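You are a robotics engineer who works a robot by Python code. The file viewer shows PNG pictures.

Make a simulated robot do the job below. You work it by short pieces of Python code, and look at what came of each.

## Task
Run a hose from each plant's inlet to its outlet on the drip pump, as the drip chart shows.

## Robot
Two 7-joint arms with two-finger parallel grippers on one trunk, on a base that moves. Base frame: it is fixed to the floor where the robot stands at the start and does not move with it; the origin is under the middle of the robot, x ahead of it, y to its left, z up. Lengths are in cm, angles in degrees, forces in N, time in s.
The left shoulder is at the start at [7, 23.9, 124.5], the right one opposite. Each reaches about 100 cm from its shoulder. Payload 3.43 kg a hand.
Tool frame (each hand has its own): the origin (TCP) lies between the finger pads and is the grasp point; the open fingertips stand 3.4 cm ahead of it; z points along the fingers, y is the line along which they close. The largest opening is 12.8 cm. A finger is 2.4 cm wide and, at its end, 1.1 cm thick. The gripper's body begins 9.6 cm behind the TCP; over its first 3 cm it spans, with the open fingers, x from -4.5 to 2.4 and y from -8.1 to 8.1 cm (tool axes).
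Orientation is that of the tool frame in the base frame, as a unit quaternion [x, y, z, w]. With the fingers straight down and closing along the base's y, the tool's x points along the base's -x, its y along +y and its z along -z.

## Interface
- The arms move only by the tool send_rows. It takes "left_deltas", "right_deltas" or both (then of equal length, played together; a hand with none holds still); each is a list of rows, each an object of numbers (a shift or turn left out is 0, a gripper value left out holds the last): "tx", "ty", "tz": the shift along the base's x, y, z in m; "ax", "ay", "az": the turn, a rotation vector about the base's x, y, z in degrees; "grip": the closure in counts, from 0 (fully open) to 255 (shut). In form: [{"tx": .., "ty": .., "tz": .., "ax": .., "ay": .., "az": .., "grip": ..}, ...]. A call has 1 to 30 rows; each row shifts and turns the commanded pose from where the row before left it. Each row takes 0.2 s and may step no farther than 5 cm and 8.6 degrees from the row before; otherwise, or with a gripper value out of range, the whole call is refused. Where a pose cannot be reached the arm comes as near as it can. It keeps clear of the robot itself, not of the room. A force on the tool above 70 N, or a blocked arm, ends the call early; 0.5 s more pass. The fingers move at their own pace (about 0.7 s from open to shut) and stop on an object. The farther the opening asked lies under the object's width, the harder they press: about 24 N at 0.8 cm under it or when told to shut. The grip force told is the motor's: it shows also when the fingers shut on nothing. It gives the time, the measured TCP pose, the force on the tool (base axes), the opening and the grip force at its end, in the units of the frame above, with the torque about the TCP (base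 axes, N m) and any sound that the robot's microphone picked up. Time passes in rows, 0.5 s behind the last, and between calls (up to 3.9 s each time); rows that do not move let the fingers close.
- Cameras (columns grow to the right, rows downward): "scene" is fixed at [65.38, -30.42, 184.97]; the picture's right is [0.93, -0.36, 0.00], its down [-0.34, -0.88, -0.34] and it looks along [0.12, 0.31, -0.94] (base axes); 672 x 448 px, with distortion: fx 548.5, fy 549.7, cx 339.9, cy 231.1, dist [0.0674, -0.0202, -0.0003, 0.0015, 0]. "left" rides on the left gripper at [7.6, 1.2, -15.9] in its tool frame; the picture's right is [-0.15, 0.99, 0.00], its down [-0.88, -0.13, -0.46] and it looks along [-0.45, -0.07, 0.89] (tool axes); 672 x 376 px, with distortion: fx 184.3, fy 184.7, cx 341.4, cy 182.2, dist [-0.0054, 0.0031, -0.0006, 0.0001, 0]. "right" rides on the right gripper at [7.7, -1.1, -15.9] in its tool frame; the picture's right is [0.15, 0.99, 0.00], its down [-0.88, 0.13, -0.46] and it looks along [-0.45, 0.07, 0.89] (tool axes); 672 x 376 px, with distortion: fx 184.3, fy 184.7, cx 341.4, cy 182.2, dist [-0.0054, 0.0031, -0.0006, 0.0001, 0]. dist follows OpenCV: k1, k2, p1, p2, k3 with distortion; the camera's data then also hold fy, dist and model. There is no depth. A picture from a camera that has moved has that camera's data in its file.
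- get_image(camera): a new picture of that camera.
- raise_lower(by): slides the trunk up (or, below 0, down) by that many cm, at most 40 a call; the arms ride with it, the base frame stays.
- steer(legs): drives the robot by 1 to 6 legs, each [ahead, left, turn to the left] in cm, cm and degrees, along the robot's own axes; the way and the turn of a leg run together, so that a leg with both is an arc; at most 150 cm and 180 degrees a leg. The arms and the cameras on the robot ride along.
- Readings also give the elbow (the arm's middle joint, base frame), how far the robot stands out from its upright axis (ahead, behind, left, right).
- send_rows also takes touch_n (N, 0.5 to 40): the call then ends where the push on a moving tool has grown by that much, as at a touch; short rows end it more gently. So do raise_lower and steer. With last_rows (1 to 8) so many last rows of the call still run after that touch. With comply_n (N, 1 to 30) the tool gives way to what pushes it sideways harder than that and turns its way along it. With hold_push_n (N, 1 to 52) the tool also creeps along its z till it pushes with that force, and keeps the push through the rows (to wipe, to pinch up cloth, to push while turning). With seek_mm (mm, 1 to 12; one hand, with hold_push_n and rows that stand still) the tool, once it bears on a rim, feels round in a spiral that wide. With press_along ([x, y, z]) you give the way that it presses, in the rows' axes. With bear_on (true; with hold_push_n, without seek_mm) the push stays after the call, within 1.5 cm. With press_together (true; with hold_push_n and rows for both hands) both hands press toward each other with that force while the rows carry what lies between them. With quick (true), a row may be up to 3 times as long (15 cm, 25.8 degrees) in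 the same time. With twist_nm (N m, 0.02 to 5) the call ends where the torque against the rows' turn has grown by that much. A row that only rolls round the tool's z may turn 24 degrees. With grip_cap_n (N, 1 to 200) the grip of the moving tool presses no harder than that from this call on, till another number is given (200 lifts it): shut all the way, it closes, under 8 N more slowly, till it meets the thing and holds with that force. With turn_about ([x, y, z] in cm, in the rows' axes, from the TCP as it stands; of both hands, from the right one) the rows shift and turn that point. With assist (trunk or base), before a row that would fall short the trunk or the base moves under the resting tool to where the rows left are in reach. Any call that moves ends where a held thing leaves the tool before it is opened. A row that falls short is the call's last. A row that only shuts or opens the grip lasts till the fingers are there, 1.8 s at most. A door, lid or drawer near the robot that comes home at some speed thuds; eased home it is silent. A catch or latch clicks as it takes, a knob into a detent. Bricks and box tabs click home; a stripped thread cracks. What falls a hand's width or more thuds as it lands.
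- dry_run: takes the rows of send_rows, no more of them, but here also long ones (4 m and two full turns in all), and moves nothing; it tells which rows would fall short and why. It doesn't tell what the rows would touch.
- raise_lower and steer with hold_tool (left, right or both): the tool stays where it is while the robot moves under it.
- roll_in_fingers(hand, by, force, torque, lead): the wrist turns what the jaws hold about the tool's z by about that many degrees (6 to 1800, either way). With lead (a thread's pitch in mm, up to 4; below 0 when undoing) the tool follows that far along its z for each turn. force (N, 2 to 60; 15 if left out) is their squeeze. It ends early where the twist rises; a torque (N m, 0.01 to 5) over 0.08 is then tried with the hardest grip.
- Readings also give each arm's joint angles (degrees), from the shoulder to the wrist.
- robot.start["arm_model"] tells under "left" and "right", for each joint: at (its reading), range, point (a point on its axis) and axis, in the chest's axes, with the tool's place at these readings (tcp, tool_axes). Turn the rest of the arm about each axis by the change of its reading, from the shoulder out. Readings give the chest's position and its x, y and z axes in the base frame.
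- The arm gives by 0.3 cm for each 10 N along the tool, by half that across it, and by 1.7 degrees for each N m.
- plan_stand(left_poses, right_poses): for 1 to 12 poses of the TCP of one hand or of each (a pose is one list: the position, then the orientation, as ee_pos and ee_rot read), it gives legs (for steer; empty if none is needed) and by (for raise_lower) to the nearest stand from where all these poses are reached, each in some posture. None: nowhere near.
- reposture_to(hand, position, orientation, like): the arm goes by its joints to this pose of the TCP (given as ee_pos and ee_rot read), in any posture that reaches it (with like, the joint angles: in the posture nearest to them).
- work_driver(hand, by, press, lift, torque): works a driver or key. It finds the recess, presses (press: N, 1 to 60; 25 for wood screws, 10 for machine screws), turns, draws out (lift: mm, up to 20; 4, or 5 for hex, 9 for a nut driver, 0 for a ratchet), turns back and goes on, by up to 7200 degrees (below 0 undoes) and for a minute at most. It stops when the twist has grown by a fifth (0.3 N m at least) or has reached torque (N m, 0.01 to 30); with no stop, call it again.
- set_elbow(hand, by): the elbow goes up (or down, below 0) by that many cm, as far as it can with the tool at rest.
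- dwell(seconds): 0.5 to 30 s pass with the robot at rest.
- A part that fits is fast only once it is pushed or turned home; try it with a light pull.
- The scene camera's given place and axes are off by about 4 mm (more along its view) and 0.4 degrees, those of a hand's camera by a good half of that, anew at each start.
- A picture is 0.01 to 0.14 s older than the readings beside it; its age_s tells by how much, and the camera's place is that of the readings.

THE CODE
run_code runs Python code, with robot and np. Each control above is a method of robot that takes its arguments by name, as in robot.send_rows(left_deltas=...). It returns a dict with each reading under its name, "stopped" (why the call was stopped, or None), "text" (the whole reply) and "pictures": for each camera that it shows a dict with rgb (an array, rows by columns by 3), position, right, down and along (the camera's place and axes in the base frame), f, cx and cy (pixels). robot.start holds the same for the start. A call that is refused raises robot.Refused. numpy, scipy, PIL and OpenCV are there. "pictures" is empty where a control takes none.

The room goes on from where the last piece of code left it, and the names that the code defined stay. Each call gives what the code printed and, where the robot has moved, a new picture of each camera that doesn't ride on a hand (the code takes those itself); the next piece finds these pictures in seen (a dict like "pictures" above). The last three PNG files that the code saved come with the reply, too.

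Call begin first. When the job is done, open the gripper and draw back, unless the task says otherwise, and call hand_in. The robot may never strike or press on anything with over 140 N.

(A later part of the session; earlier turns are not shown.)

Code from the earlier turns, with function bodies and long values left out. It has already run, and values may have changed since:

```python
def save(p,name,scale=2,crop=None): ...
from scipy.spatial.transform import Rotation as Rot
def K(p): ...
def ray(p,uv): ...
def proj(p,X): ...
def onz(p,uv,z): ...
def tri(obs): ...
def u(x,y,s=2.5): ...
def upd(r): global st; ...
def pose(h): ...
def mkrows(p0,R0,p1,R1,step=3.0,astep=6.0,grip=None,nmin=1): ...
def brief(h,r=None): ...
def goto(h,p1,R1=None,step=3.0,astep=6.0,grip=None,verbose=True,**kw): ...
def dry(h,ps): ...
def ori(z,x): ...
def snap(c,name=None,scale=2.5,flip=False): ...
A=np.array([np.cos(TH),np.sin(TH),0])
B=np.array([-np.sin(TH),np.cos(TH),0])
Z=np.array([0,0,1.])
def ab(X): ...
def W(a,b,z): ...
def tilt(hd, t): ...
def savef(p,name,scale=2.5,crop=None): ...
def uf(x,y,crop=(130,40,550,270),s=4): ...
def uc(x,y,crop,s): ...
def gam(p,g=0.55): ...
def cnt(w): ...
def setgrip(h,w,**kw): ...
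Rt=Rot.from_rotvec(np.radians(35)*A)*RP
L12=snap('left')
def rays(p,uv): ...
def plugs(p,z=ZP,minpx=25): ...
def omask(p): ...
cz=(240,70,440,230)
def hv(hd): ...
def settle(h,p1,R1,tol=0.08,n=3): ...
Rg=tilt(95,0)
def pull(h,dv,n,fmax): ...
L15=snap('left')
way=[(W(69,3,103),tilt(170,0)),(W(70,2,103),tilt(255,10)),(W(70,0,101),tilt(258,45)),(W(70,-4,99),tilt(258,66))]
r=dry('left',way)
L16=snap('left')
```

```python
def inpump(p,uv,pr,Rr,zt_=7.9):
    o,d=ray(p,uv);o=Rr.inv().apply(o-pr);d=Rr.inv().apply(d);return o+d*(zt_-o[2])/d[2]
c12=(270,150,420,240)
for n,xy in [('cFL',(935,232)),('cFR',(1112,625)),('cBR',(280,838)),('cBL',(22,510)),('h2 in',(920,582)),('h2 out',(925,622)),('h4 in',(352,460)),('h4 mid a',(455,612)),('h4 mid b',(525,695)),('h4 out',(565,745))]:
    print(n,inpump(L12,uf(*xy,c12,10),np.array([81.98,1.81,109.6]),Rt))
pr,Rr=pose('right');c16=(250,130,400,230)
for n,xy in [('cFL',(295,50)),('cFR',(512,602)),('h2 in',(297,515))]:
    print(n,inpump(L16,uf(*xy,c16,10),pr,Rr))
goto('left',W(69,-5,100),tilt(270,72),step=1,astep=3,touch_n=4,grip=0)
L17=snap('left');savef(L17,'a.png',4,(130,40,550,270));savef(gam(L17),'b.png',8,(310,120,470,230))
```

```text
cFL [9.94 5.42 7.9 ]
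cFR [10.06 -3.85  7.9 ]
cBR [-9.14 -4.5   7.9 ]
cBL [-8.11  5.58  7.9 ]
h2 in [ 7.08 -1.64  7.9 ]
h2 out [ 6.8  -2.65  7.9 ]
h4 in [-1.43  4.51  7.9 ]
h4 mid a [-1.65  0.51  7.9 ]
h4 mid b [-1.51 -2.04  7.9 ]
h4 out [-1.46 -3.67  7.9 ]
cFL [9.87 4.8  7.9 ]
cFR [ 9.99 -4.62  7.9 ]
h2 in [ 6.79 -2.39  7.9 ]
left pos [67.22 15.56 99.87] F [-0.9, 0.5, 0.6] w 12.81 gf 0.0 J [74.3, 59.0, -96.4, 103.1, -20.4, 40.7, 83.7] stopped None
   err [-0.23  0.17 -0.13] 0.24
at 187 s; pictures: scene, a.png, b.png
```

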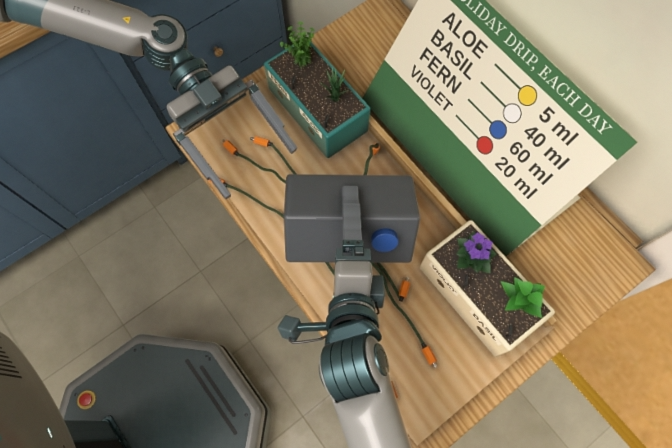

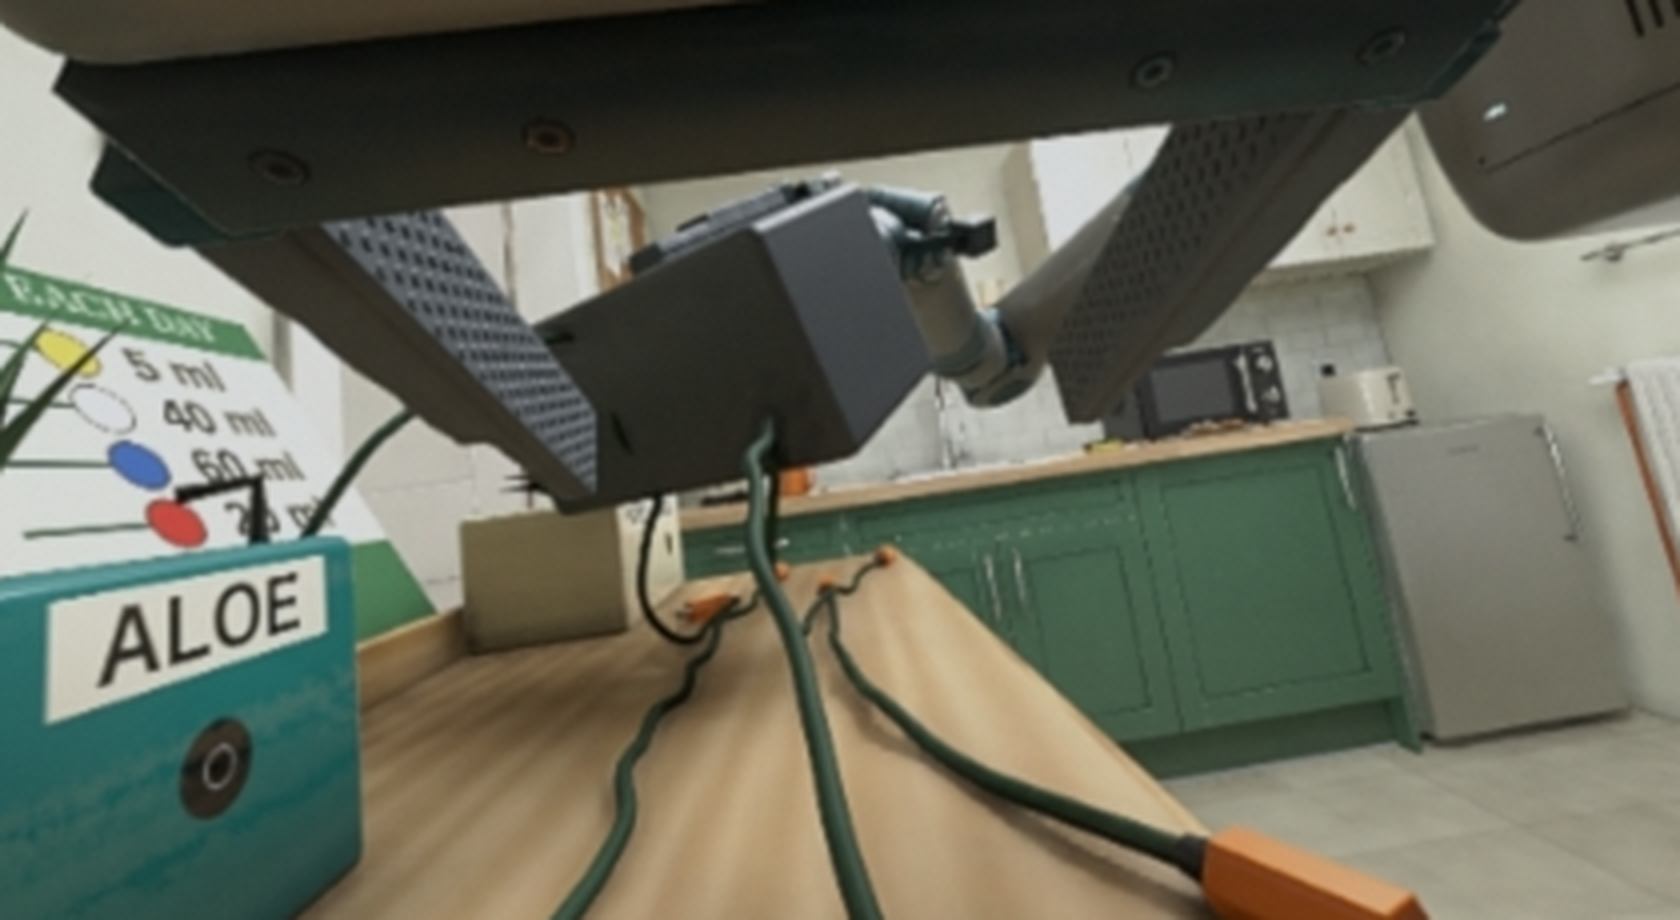

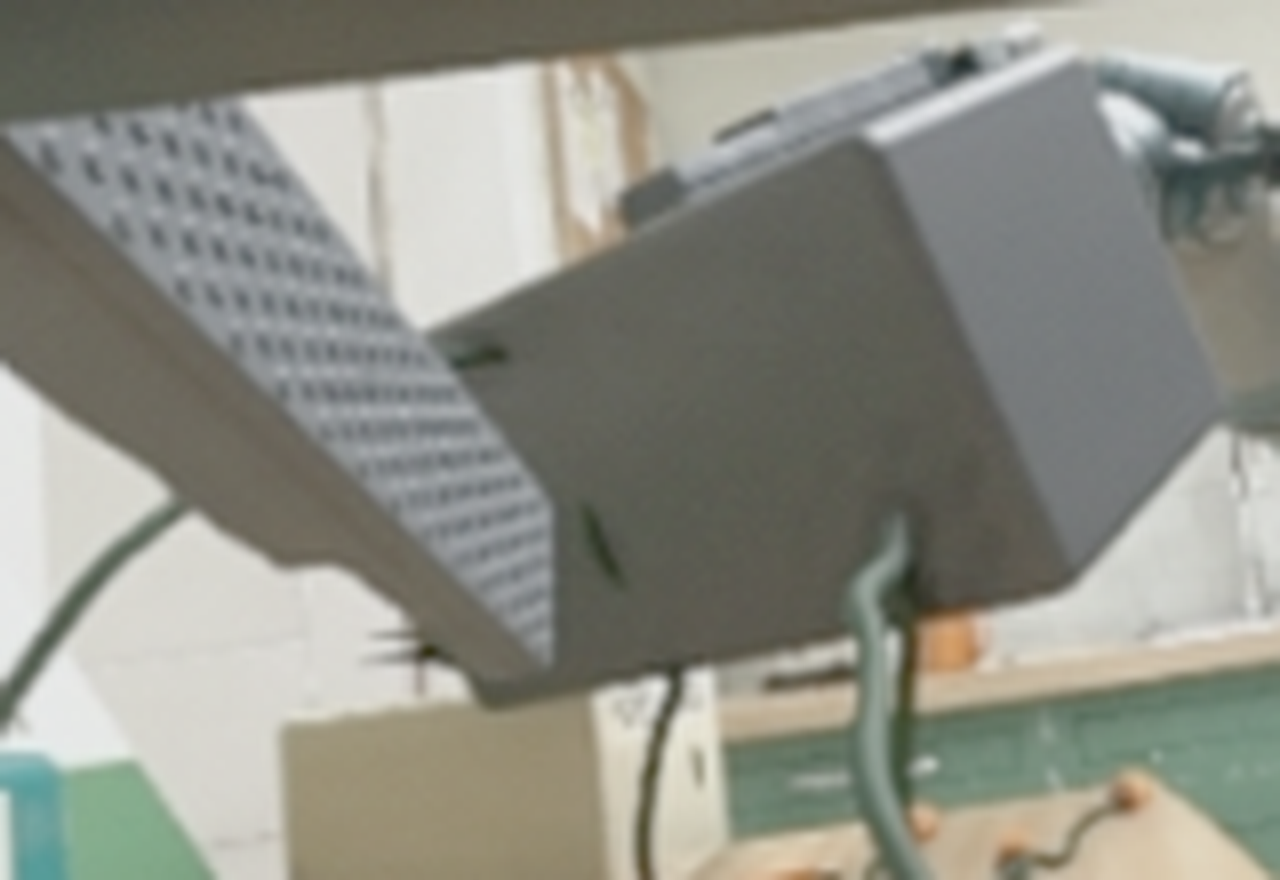

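```python
S17=snap('scene');save(S17,'a.png',8,(210,120,330,220))
goto('left',W(67,-2,103),tilt(285,45),step=1.5,astep=4)
L18=snap('left');savef(L18,'b.png',4,(130,40,550,270))
```

```text
left pos [ 64.68  17.56 103.02] F [0.6, -0.2, 0.2] w 12.81 gf 0.0 J [113.6, 57.9, -132.1, 121.7, -62.6, 23.2, 142.7] stopped None
   err [ 0.02 -0.12  0.02] 0.33
at 193 s; pictures: scene, a.png, b.png
```

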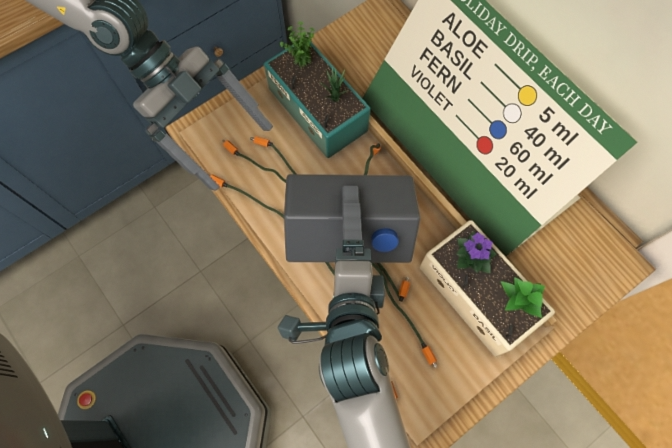

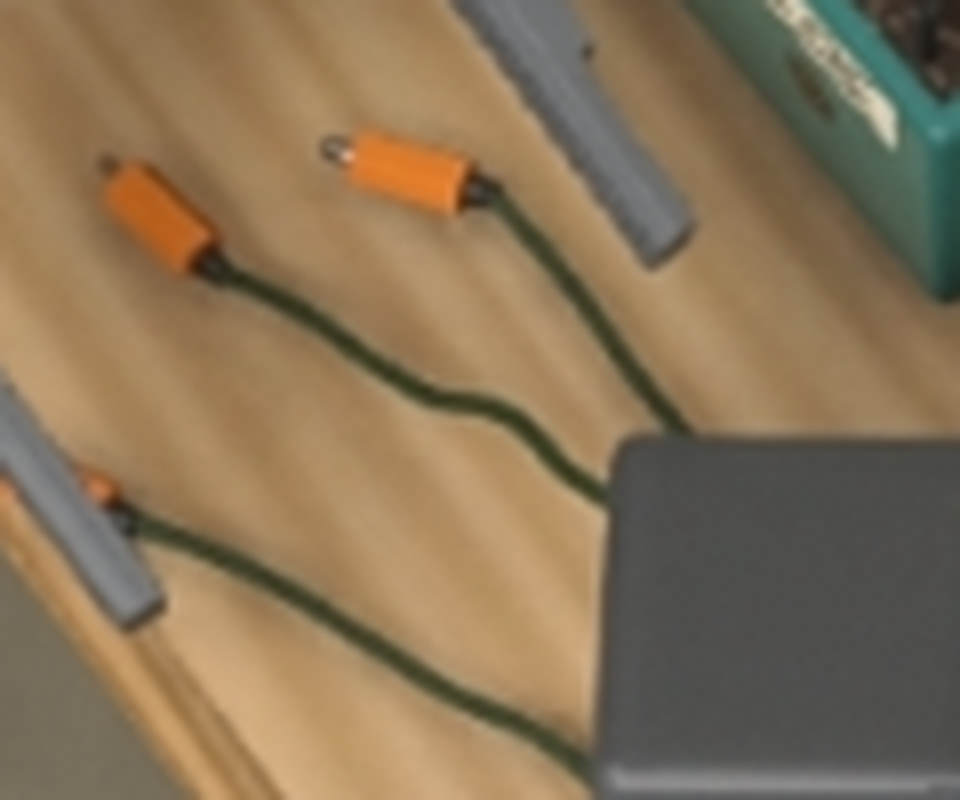

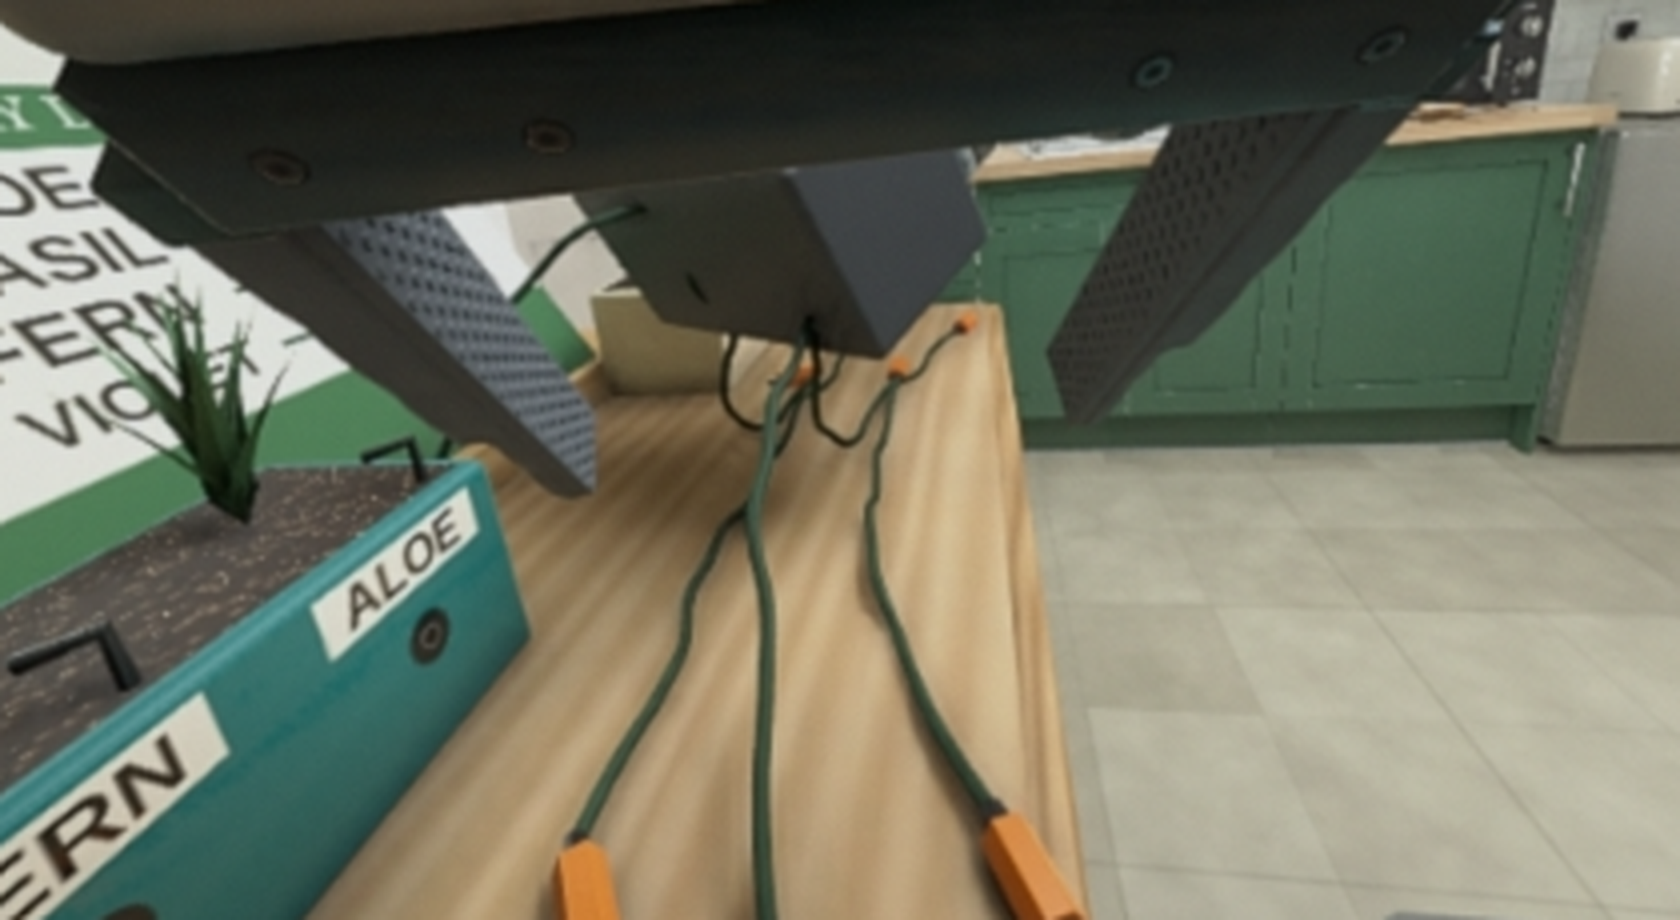

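```python
def dense(pts,n=200):
    pts=np.array(pts,float);s=np.r_[0,np.cumsum(np.linalg.norm(np.diff(pts,axis=0),axis=1))];t=np.linspace(0,s[-1],n)
    return np.stack([np.interp(t,s,pts[:,i]) for i in range(pts.shape[1])],1)
def curve3(pa,ptsa,pb,ptsb):
    ob,db=rays(pb,dense(ptsb));out=[]
    for uv in ptsa:
        oa,da=ray(pa,uv);n=np.cross(da,db);dist=np.abs(n@(ob-oa))/np.linalg.norm(n,axis=1);j=np.argmin(dist)
        X,e=tri([(pa,uv),(pb,dense(ptsb)[j])]);out.append(X);print(ab(X),e)
    return out
cs=(210,120,330,220)
h16=[uf(*q) for q in [(720,372),(714,405),(735,450),(760,510),(800,565),(850,640),(900,720),(970,810),(1060,905)]]
h18=[uf(*q) for q in [(810,320),(790,365),(770,405),(765,460),(752,520),(765,590),(768,680),(762,780),(765,915)]]
h17=[uf(*q) for q in [(768,425),(752,455),(760,500),(758,550),(785,615),(810,690),(830,800),(865,915)]]
hs=[uc(*q,cs,8) for q in [(605,495),(560,465),(510,415),(440,398),(380,365),(310,315),(225,272)]]
curve3(L16,h16,L18,h18);print();curve3(S17,hs,L17,h17)
pr,Rr=pose('right');S2=pr+Rr.apply([6.8,-2.4,7.9]);print('S2',ab(S2),'tcp',ab(pr))
```

```text
[ 71.07 -17.01  99.49] [0.0, 0.0]
[ 71.71 -14.82  98.22] [0.01, 0.01]
[ 71.7  -10.52  96.75] [0.01, 0.01]
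[71.61 -7.52 95.23] [0.01, 0.01]
[71.   -5.95 93.91] [0.02, 0.02]
[70.52 -3.68 92.57] [0.01, 0.01]
[70.26 -1.56 91.55] [0.0, 0.0]
[69.85  0.54 90.73] [0.0, 0.0]
[69.4   2.16 90.19] [0.23, 0.23]

[ 70.93 -11.06  98.92] [0.0, 0.0]
[71.31 -8.27 95.29] [0.0, 0.0]
[71.15 -6.58 95.29] [0.0, 0.0]
[70.5  -4.37 93.42] [0.0, 0.0]
[70.22 -1.95 91.65] [0.0, 0.0]
[69.84  0.5  90.95] [0.04, 0.04]
[69.32  2.22 91.79] [0.58, 0.58]
S2 [ 71.07 -17.96  99.62] tcp [ 72.71 -27.14 104.87]
at 193 s; pictures: none, as the robot has not moved
```

```python
Rg=tilt(280,40);zt=Rg.apply([0,0,1]);Pc=W(71.0,-6.0,93.95)
r=dry('left',[(Pc-6*zt,Rg),(Pc-2.3*zt,Rg)])
setgrip('left',2.4)
goto('left',Pc-6*zt,Rg,step=1.5);settle('left',Pc-5*zt,Rg)
L19=snap('left');savef(L19,'a.png',6,cz)
goto('left',Pc-2.3*zt,Rg,step=0.5,touch_n=3)
setgrip('left',0)
L20=snap('left');savef(L20,'b.png',6,cz)
```

```text
every row is in reach
left pos [ 64.68  17.55 103.05] F [-0.6, 0.0, 0.7] w 2.34 gf 0.1 J [113.7, 57.8, -132.2, 121.6, -62.6, 23.3, 142.8] stopped None
left pos [67.97 18.64 98.55] F [0.8, 0.6, 0.0] w 2.34 gf 0.0 J [106.2, 52.4, -128.0, 111.8, -58.4, 29.3, 133.3] stopped None
   err [0.07 0.18 0.  ] 0.27
settled [70.29 -2.87 97.78] err [-0.13 -0.07 -0.  ] 0.46
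left pos [69.02 16.52 95.68] F [1.2, -0.3, -0.4] w 2.34 gf 0.0 J [103.1, 48.6, -129.0, 110.7, -60.1, 24.5, 134.8] stopped None
   err [ 0.04  0.18 -0.03] 0.35
left pos [68.97 16.43 95.62] F [-0.1, 1.0, 0.0] w 0.45 gf 24.2 J [103.0, 48.4, -128.9, 110.6, -60.0, 24.5, 134.8] stopped None
at 202 s; pictures: scene, a.png, b.png
```

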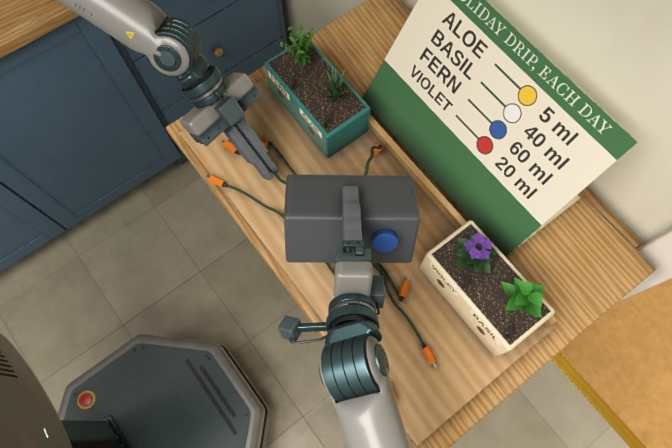

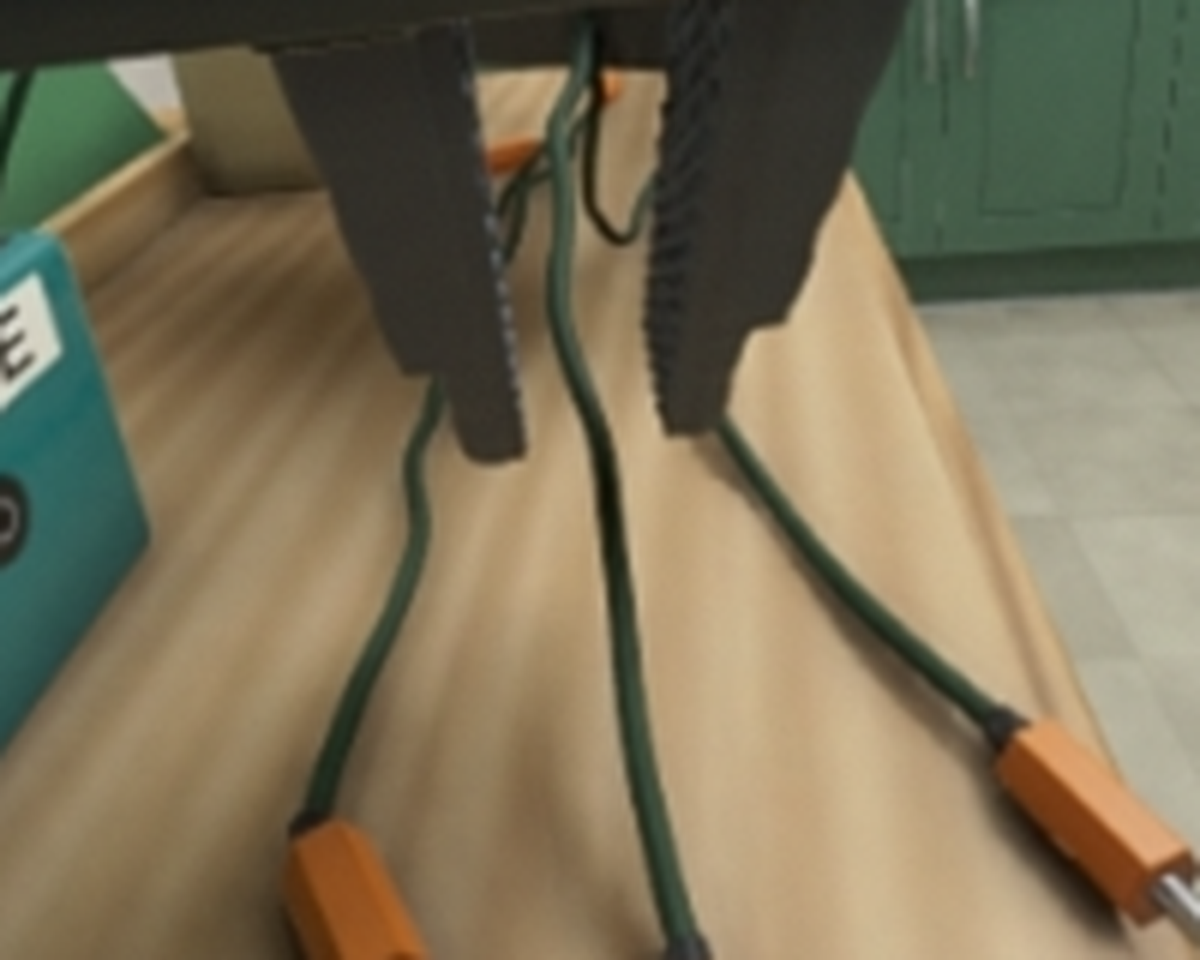

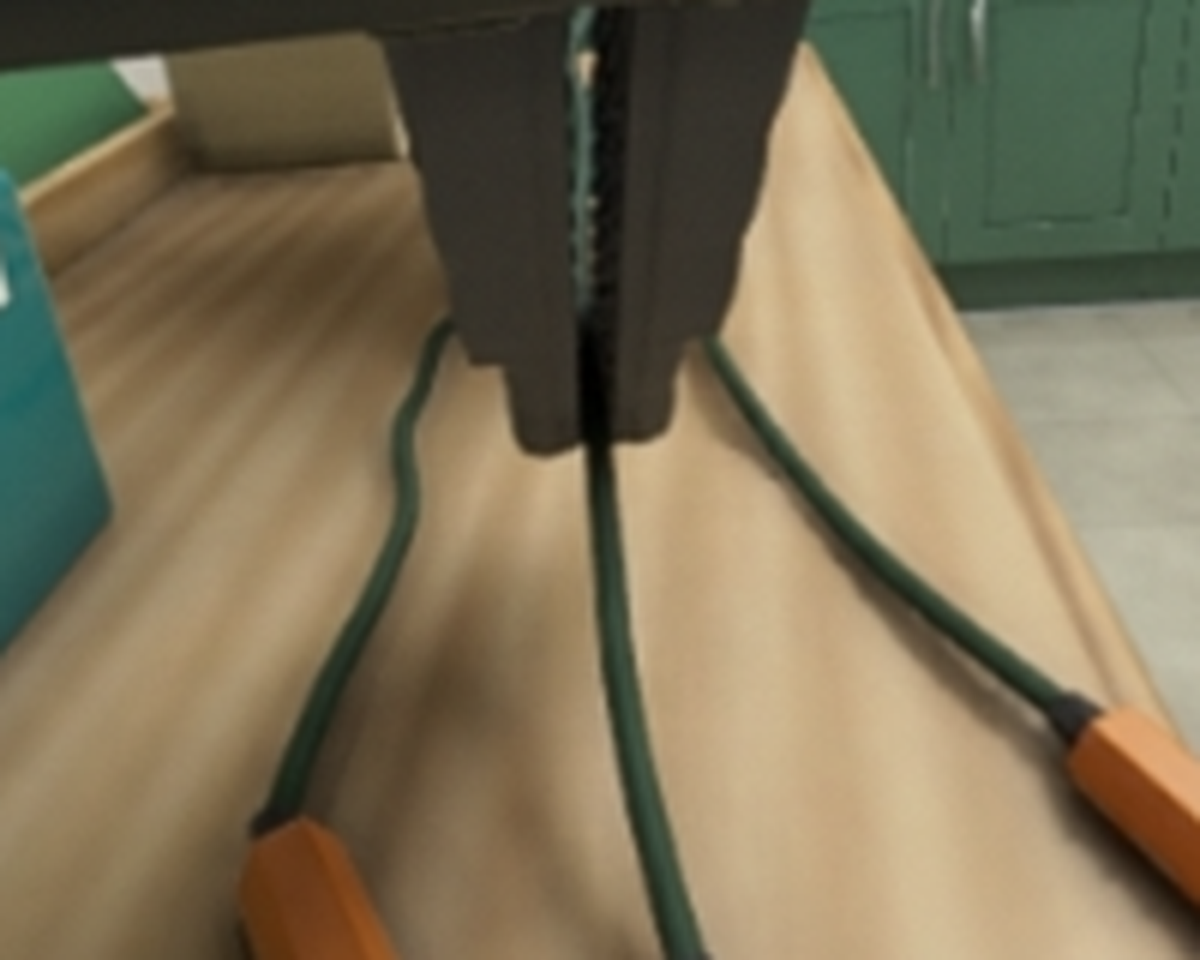

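```python
dv=(-0.15*A+0.86*B-0.49*Z)*0.25
pull('left',dv,20,21)
L20=snap('left');savef(L20,'b.png',6,cz)
R15=snap('right','right.png')
```

```text
[70.77 -4.3  95.54] R [-0.6, 1.5, -20.4] [-0.35, 0.2, -0.01] 10.21 L [0.4, -1.0, 0.9] 0.44 None
[70.78 -4.24 95.52] R [-1.0, 4.9, -21.1] [-0.37, 0.19, -0.04] 10.21 L [1.4, -3.0, 2.7] 0.44 None
[70.66 -4.13 95.52] R [-2.5, 5.8, -22.4] [-0.33, 0.19, -0.08] 10.21 L [1.4, -5.5, 2.6] 0.44 None
[70.63 -3.98 95.4 ] R [-2.9, 7.5, -22.5] [-0.32, 0.2, -0.13] 10.21 L [2.2, -6.8, 4.1] 0.44 None
[70.54 -3.91 95.24] R [-3.5, 10.6, -24.2] [-0.27, 0.17, -0.19] 10.22 L [3.2, -9.9, 4.5] 0.44 None
[70.52 -3.79 95.31] R [-3.0, 12.8, -25.2] [-0.26, 0.18, -0.19] 10.22 L [3.4, -12.7, 5.8] 0.44 None
[70.6  -3.69 95.15] R [-4.4, 14.1, -26.1] [-0.2, 0.24, -0.23] 10.2 L [4.7, -14.2, 5.6] 0.44 None
[70.51 -3.34 95.03] R [-4.1, 13.7, -24.8] [-0.21, 0.2, -0.13] 10.21 L [4.7, -13.5, 6.5] 0.44 None
[70.43 -3.33 94.89] R [-4.2, 13.8, -25.3] [-0.26, 0.24, -0.11] 10.22 L [4.8, -14.1, 6.1] 0.44 None
[70.42 -3.02 94.78] R [-4.6, 14.0, -24.9] [-0.24, 0.21, -0.03] 10.22 L [5.3, -14.3, 5.6] 0.44 None
[70.45 -2.75 94.67] R [-5.6, 13.1, -25.7] [-0.41, 0.32, 0.0] 10.22 L [5.7, -13.3, 6.6] 0.44 None
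[70.36 -2.4  94.45] R [-5.7, 12.8, -24.8] [-0.43, 0.27, 0.08] 10.2 L [4.6, -13.0, 6.0] 0.44 None
[70.33 -2.43 94.41] R [-6.2, 15.7, -26.4] [-0.43, 0.29, 0.01] 10.21 L [6.8, -15.3, 7.2] 0.44 None
[70.32 -2.27 94.32] R [-5.9, 18.5, -26.8] [-0.38, 0.35, 0.01] 10.21 L [6.6, -18.0, 8.5] 0.44 None
[70.26 -2.11 94.39] R [-8.4, 21.1, -27.9] [-0.37, 0.33, 0.07] 10.21 L [7.5, -20.1, 10.1] 0.44 None
at 215 s; pictures: scene, b.png, right.png
```

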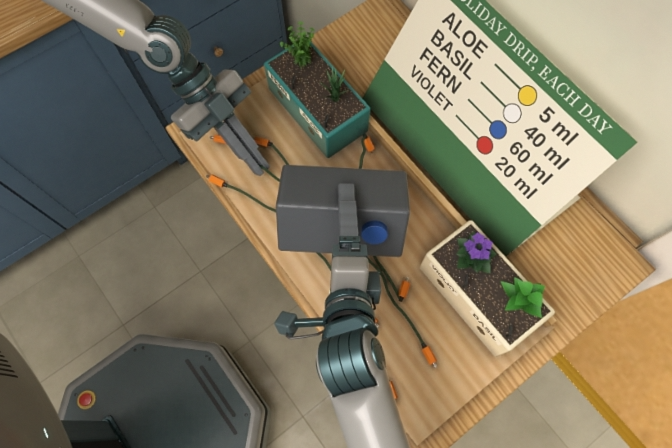

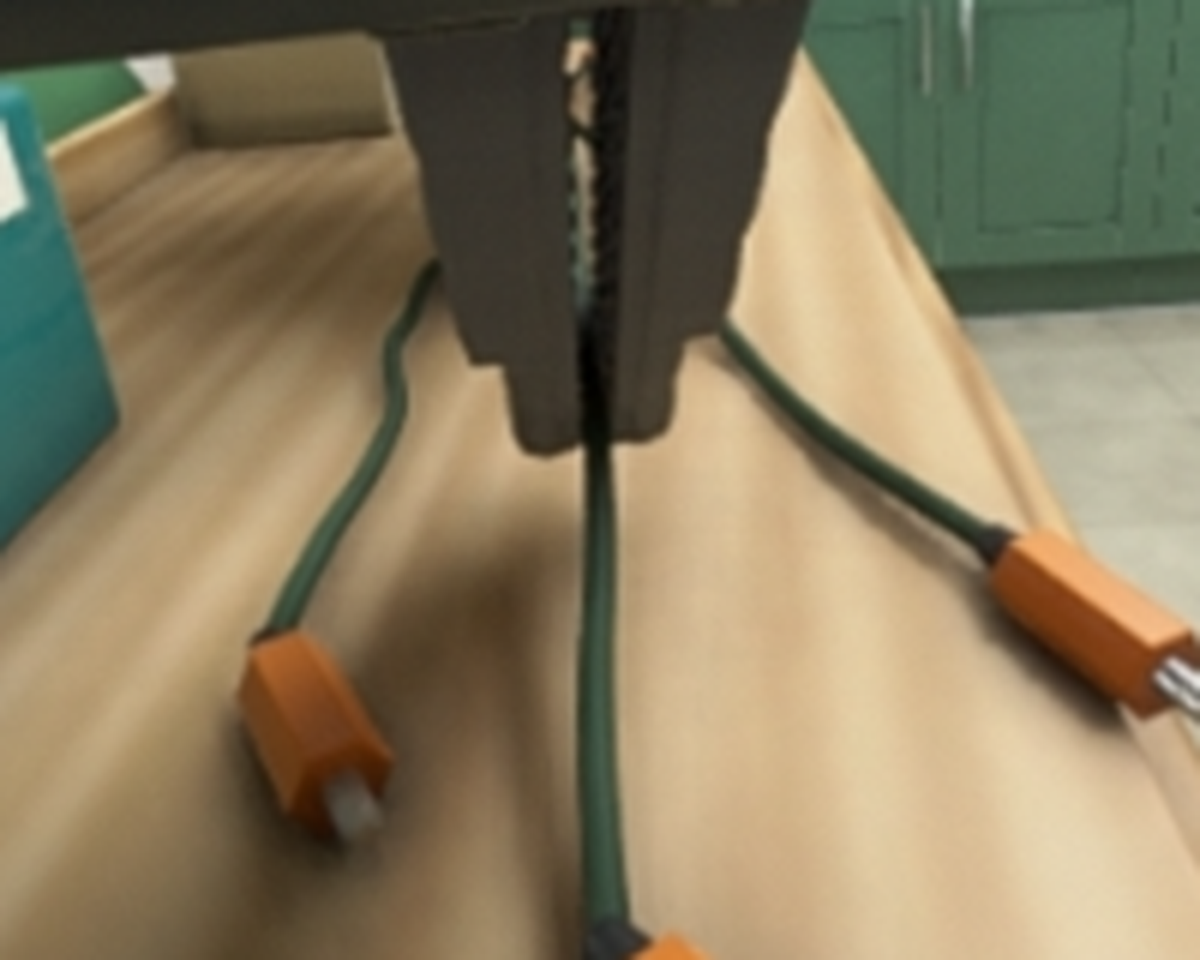

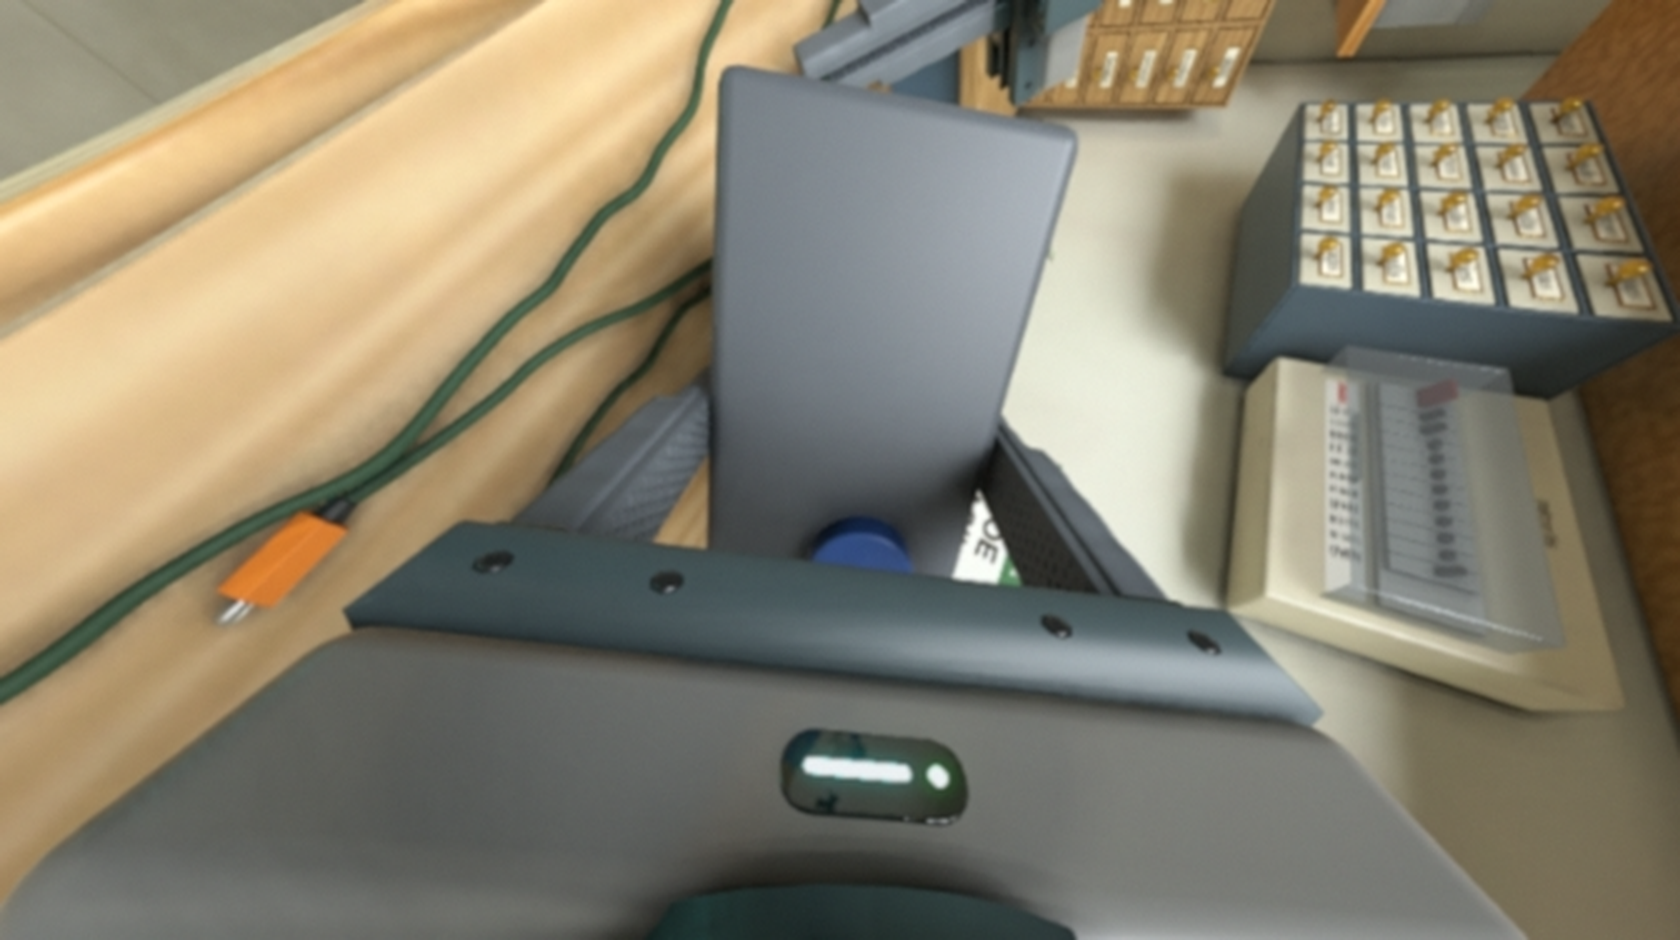

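```python
bk=-dv/np.linalg.norm(dv)
r=upd(robot.send_rows(left_deltas=[{'tx':bk[0]*0.004,'ty':bk[1]*0.004,'tz':bk[2]*0.004}]*6+[{},{}]));brief('left');brief('right');print(r['right_ft_torque'])
setgrip('left',2.4)
goto('left',pose('left')[0]-5*zt,Rg,step=1.5)
setgrip('left',12.8)
goto('left',W(67,-2,103),tilt(285,52),step=1.5,astep=4)
L21=snap('left');savef(L21,'b.png',4,(130,40,550,270))
R21=snap('right','right.png')
```

```text
left pos [68.39 17.29 95.14] F [-0.3, 1.4, -0.1] w 0.45 gf 23.9 J [102.3, 50.0, -128.7, 110.6, -59.9, 25.1, 133.2] stopped None
right pos [ 77.39  -4.52 105.1 ] F [0.3, -0.7, -18.3] w 10.21 gf 24.2 J [51.8, 47.5, -60.6, 127.2, -135.0, 43.0, -61.9] stopped None
[-0.67, 0.19, -0.01]
left pos [68.43 17.31 95.09] F [0.1, -0.4, 1.0] w 2.44 gf 0.1 J [102.1, 49.9, -128.5, 110.4, -59.7, 25.3, 133.0] stopped None
left pos [67.14 20.34 99.  ] F [-0.8, 0.5, -1.0] w 2.44 gf 0.0 J [106.4, 55.1, -127.3, 111.9, -57.8, 31.6, 131.2] stopped None
   err [0.17 0.17 0.08] 0.16
left pos [67.2  20.29 99.05] F [0.0, -0.8, 0.6] w 12.78 gf 0.2 J [106.7, 55.0, -127.5, 111.9, -58.2, 31.7, 131.6] stopped None
left pos [ 64.62  17.82 102.94] F [0.3, 0.1, 0.5] w 12.78 gf 0.0 J [105.6, 62.9, -124.9, 121.2, -56.4, 21.9, 132.7] stopped None
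   err [-0.04  0.14 -0.06] 0.54
at 223 s; pictures: scene, b.png, right.png
```

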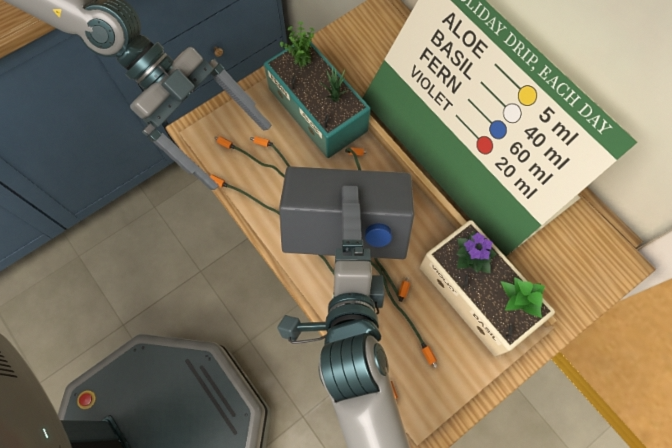

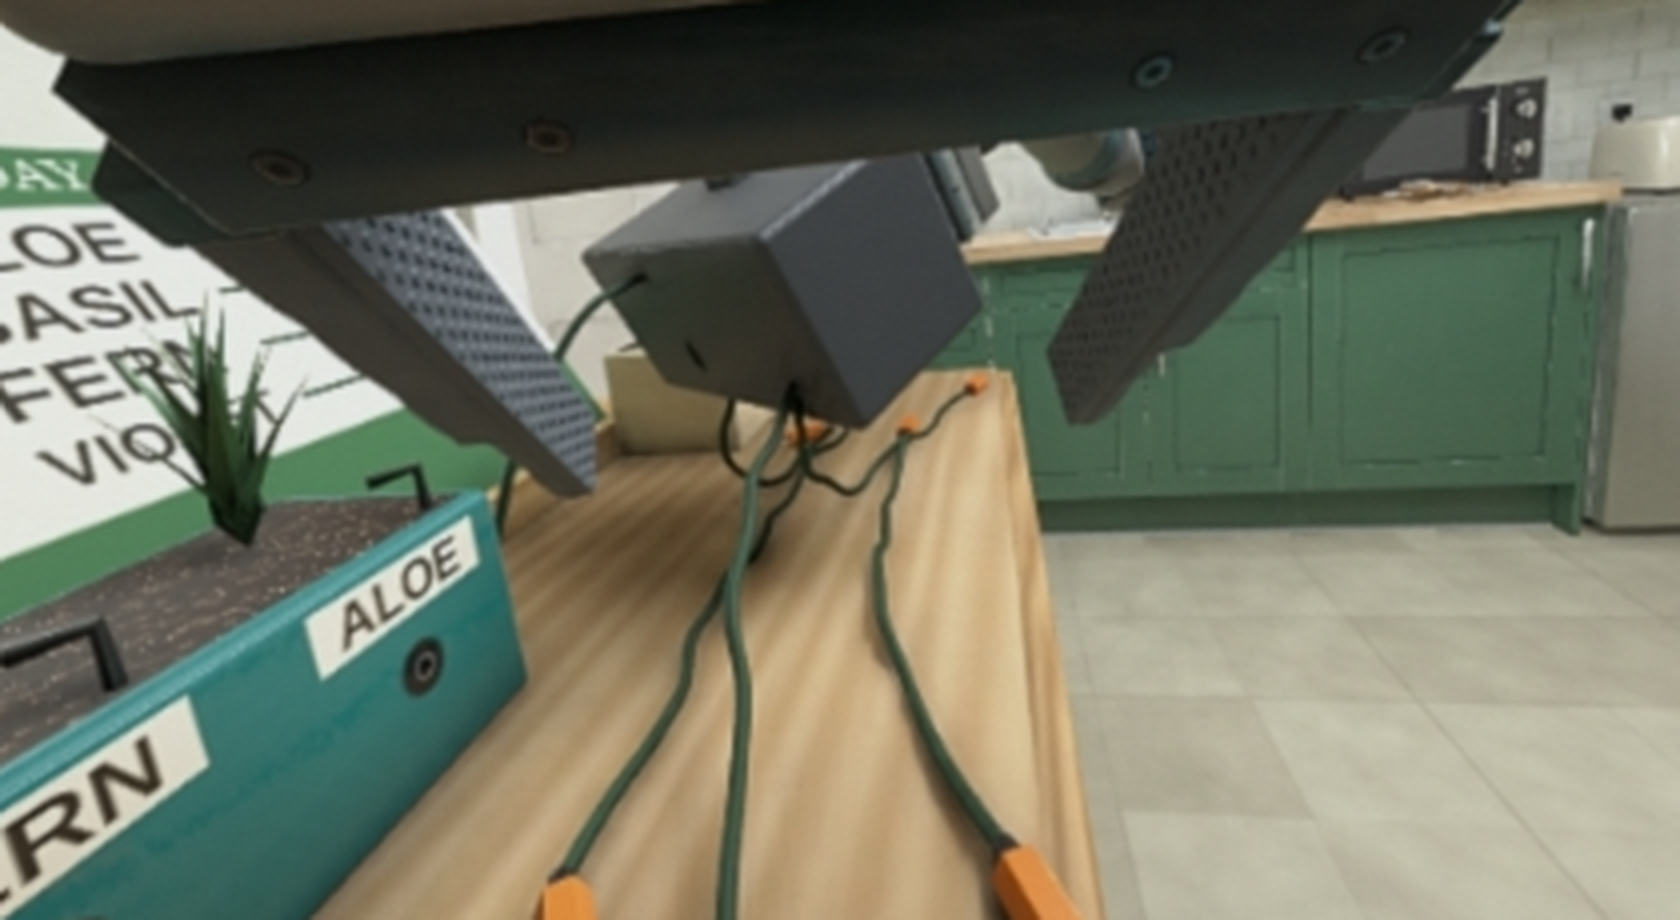

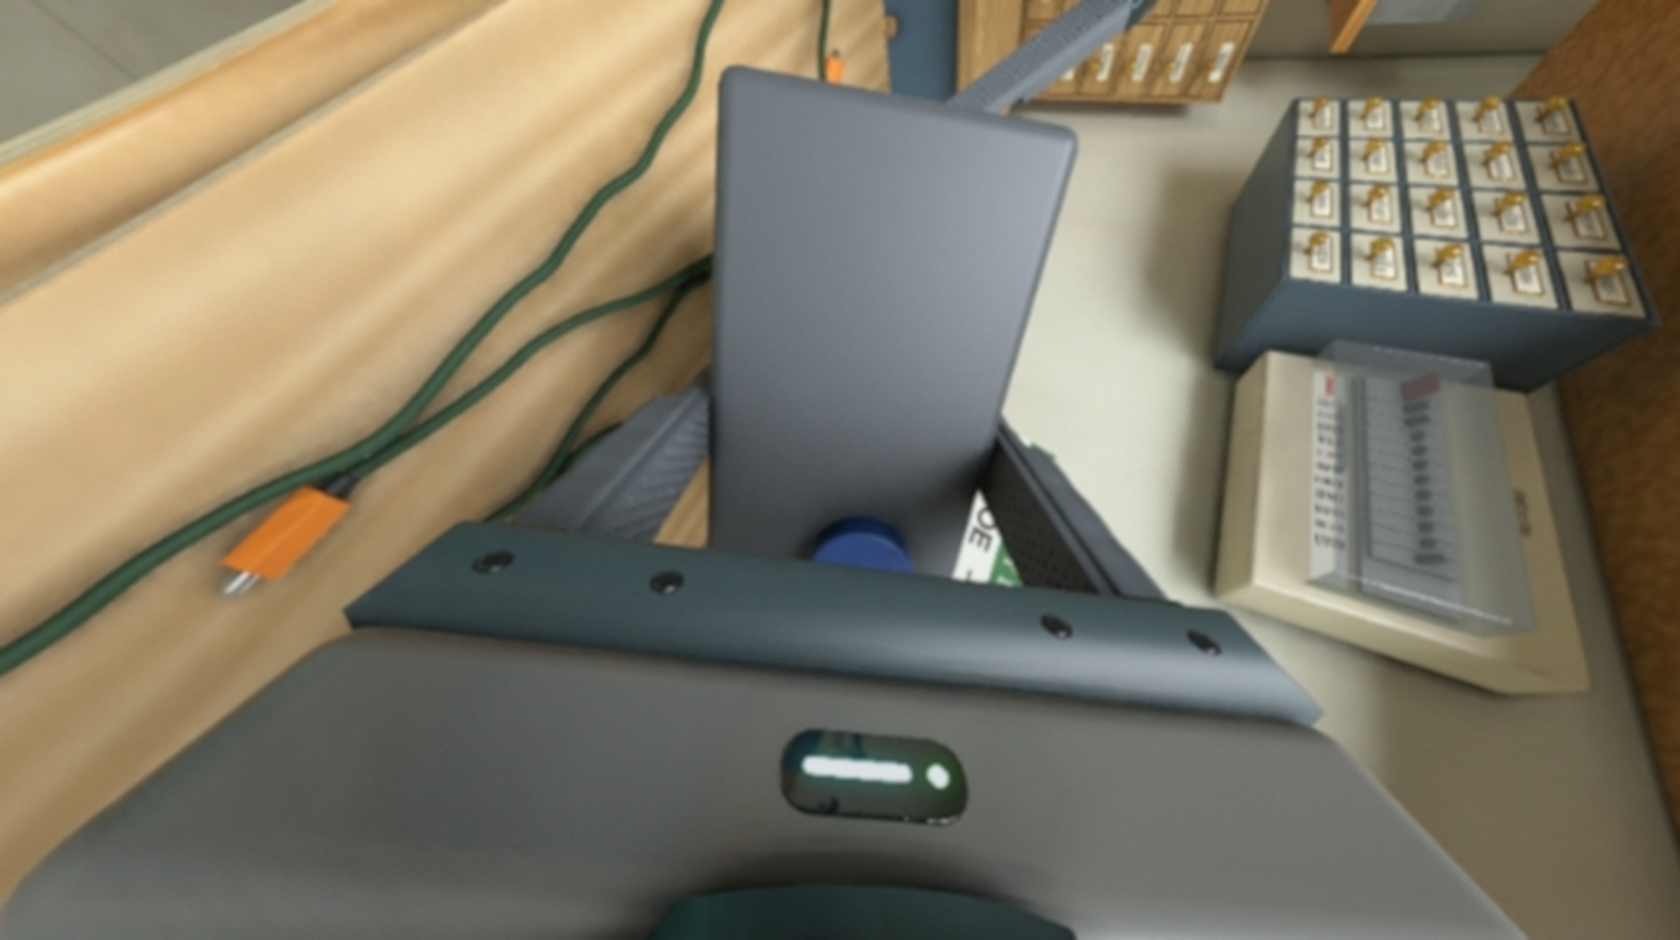

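```python
from scipy.optimize import least_squares
pr,Rr=pose('right')
def corner(dim,sx,sy,sz): return np.array([sx*dim[0]/2,sy*dim[1]/2,sz*dim[2]/2])
obs=[(L21,uf(765,238),(1,1,1)),(L21,uf(865,425),(1,-1,1)),(L21,uf(981,308),(1,-1,-1)),(L21,uf(584,257),(-1,1,1)),(L21,uf(668,380),(-1,-1,1)),
     (R21,u(727,71),(1,-1,-1)),(R21,u(1072,134),(1,1,-1))]
def model(x,s): return pr+Rr.apply(np.array([x[0],x[6],x[1]])+Rot.from_rotvec([0,x[2],0]).apply(corner(x[3:6],*s)))
def res(x): return np.concatenate([proj(p,model(x,s))-np.array(uv) for p,uv,s in obs]+[[x[6]*5,(x[3]-19.3)*2]])
f=least_squares(res,[1,4,0,19.3,9.9,9.9,0]);print(f.x,np.degrees(f.x[2]),np.round(f.fun,1))
xp=f.x
for n,v in [('v2',[6.6,-2.4,5]),('v4L',[-1.7,3.7,5]),('v4R',[-1.7,-2.9,5])]:
    print(n,ab(pr+Rr.apply(np.array([xp[0],0,xp[1]])+Rot.from_rotvec([0,xp[2],0]).apply(v))))
S21=snap('scene');ps=plugs(S21);save(S21,'a.png',4,(200,100,480,420))
```

```text
[ 0.53  3.96 -0.06 19.65  9.69  9.36 -0.02] -3.252027566850639 [ 0.3 -0.3 -1.1 -1.  -1.8  0.4 -0.   0.6 -0.7 -0.4  0.7  0.3 -0.2  0.4 -0.1  0.7]
v2 [ 71.74 -16.7   98.99]
v4L [ 79.7  -20.29 104.45]
v4R [ 77.81 -22.35  98.47]
plug [68.33  6.99] ang 108.7 L 3.19 W 1.76 n 136 [223.61 141.92]
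plug [74.1  2.7] ang 120.9 L 3.01 W 1.74 n 125 [260.69 141.09]
plug [ 87.72 -10.69] ang 106.4 L 2.34 W 1.45 n 82 [358.18 150.72]
plug [62.86  1.02] ang 100.4 L 3.22 W 1.29 n 100 [217.54 179.81]
plug [ 76.97 -36.98] ang 35.7 L 3.06 W 1.65 n 162 [404.17 288.59]
plug [ 72.75 -48.22] ang 79.0 L 2.95 W 1.72 n 185 [428.63 354.83]
plug [ 64.45 -48.98] ang 69.1 L 2.72 W 0.41 n 44 [394.11 390.18]
at 223 s; pictures: a.png
```

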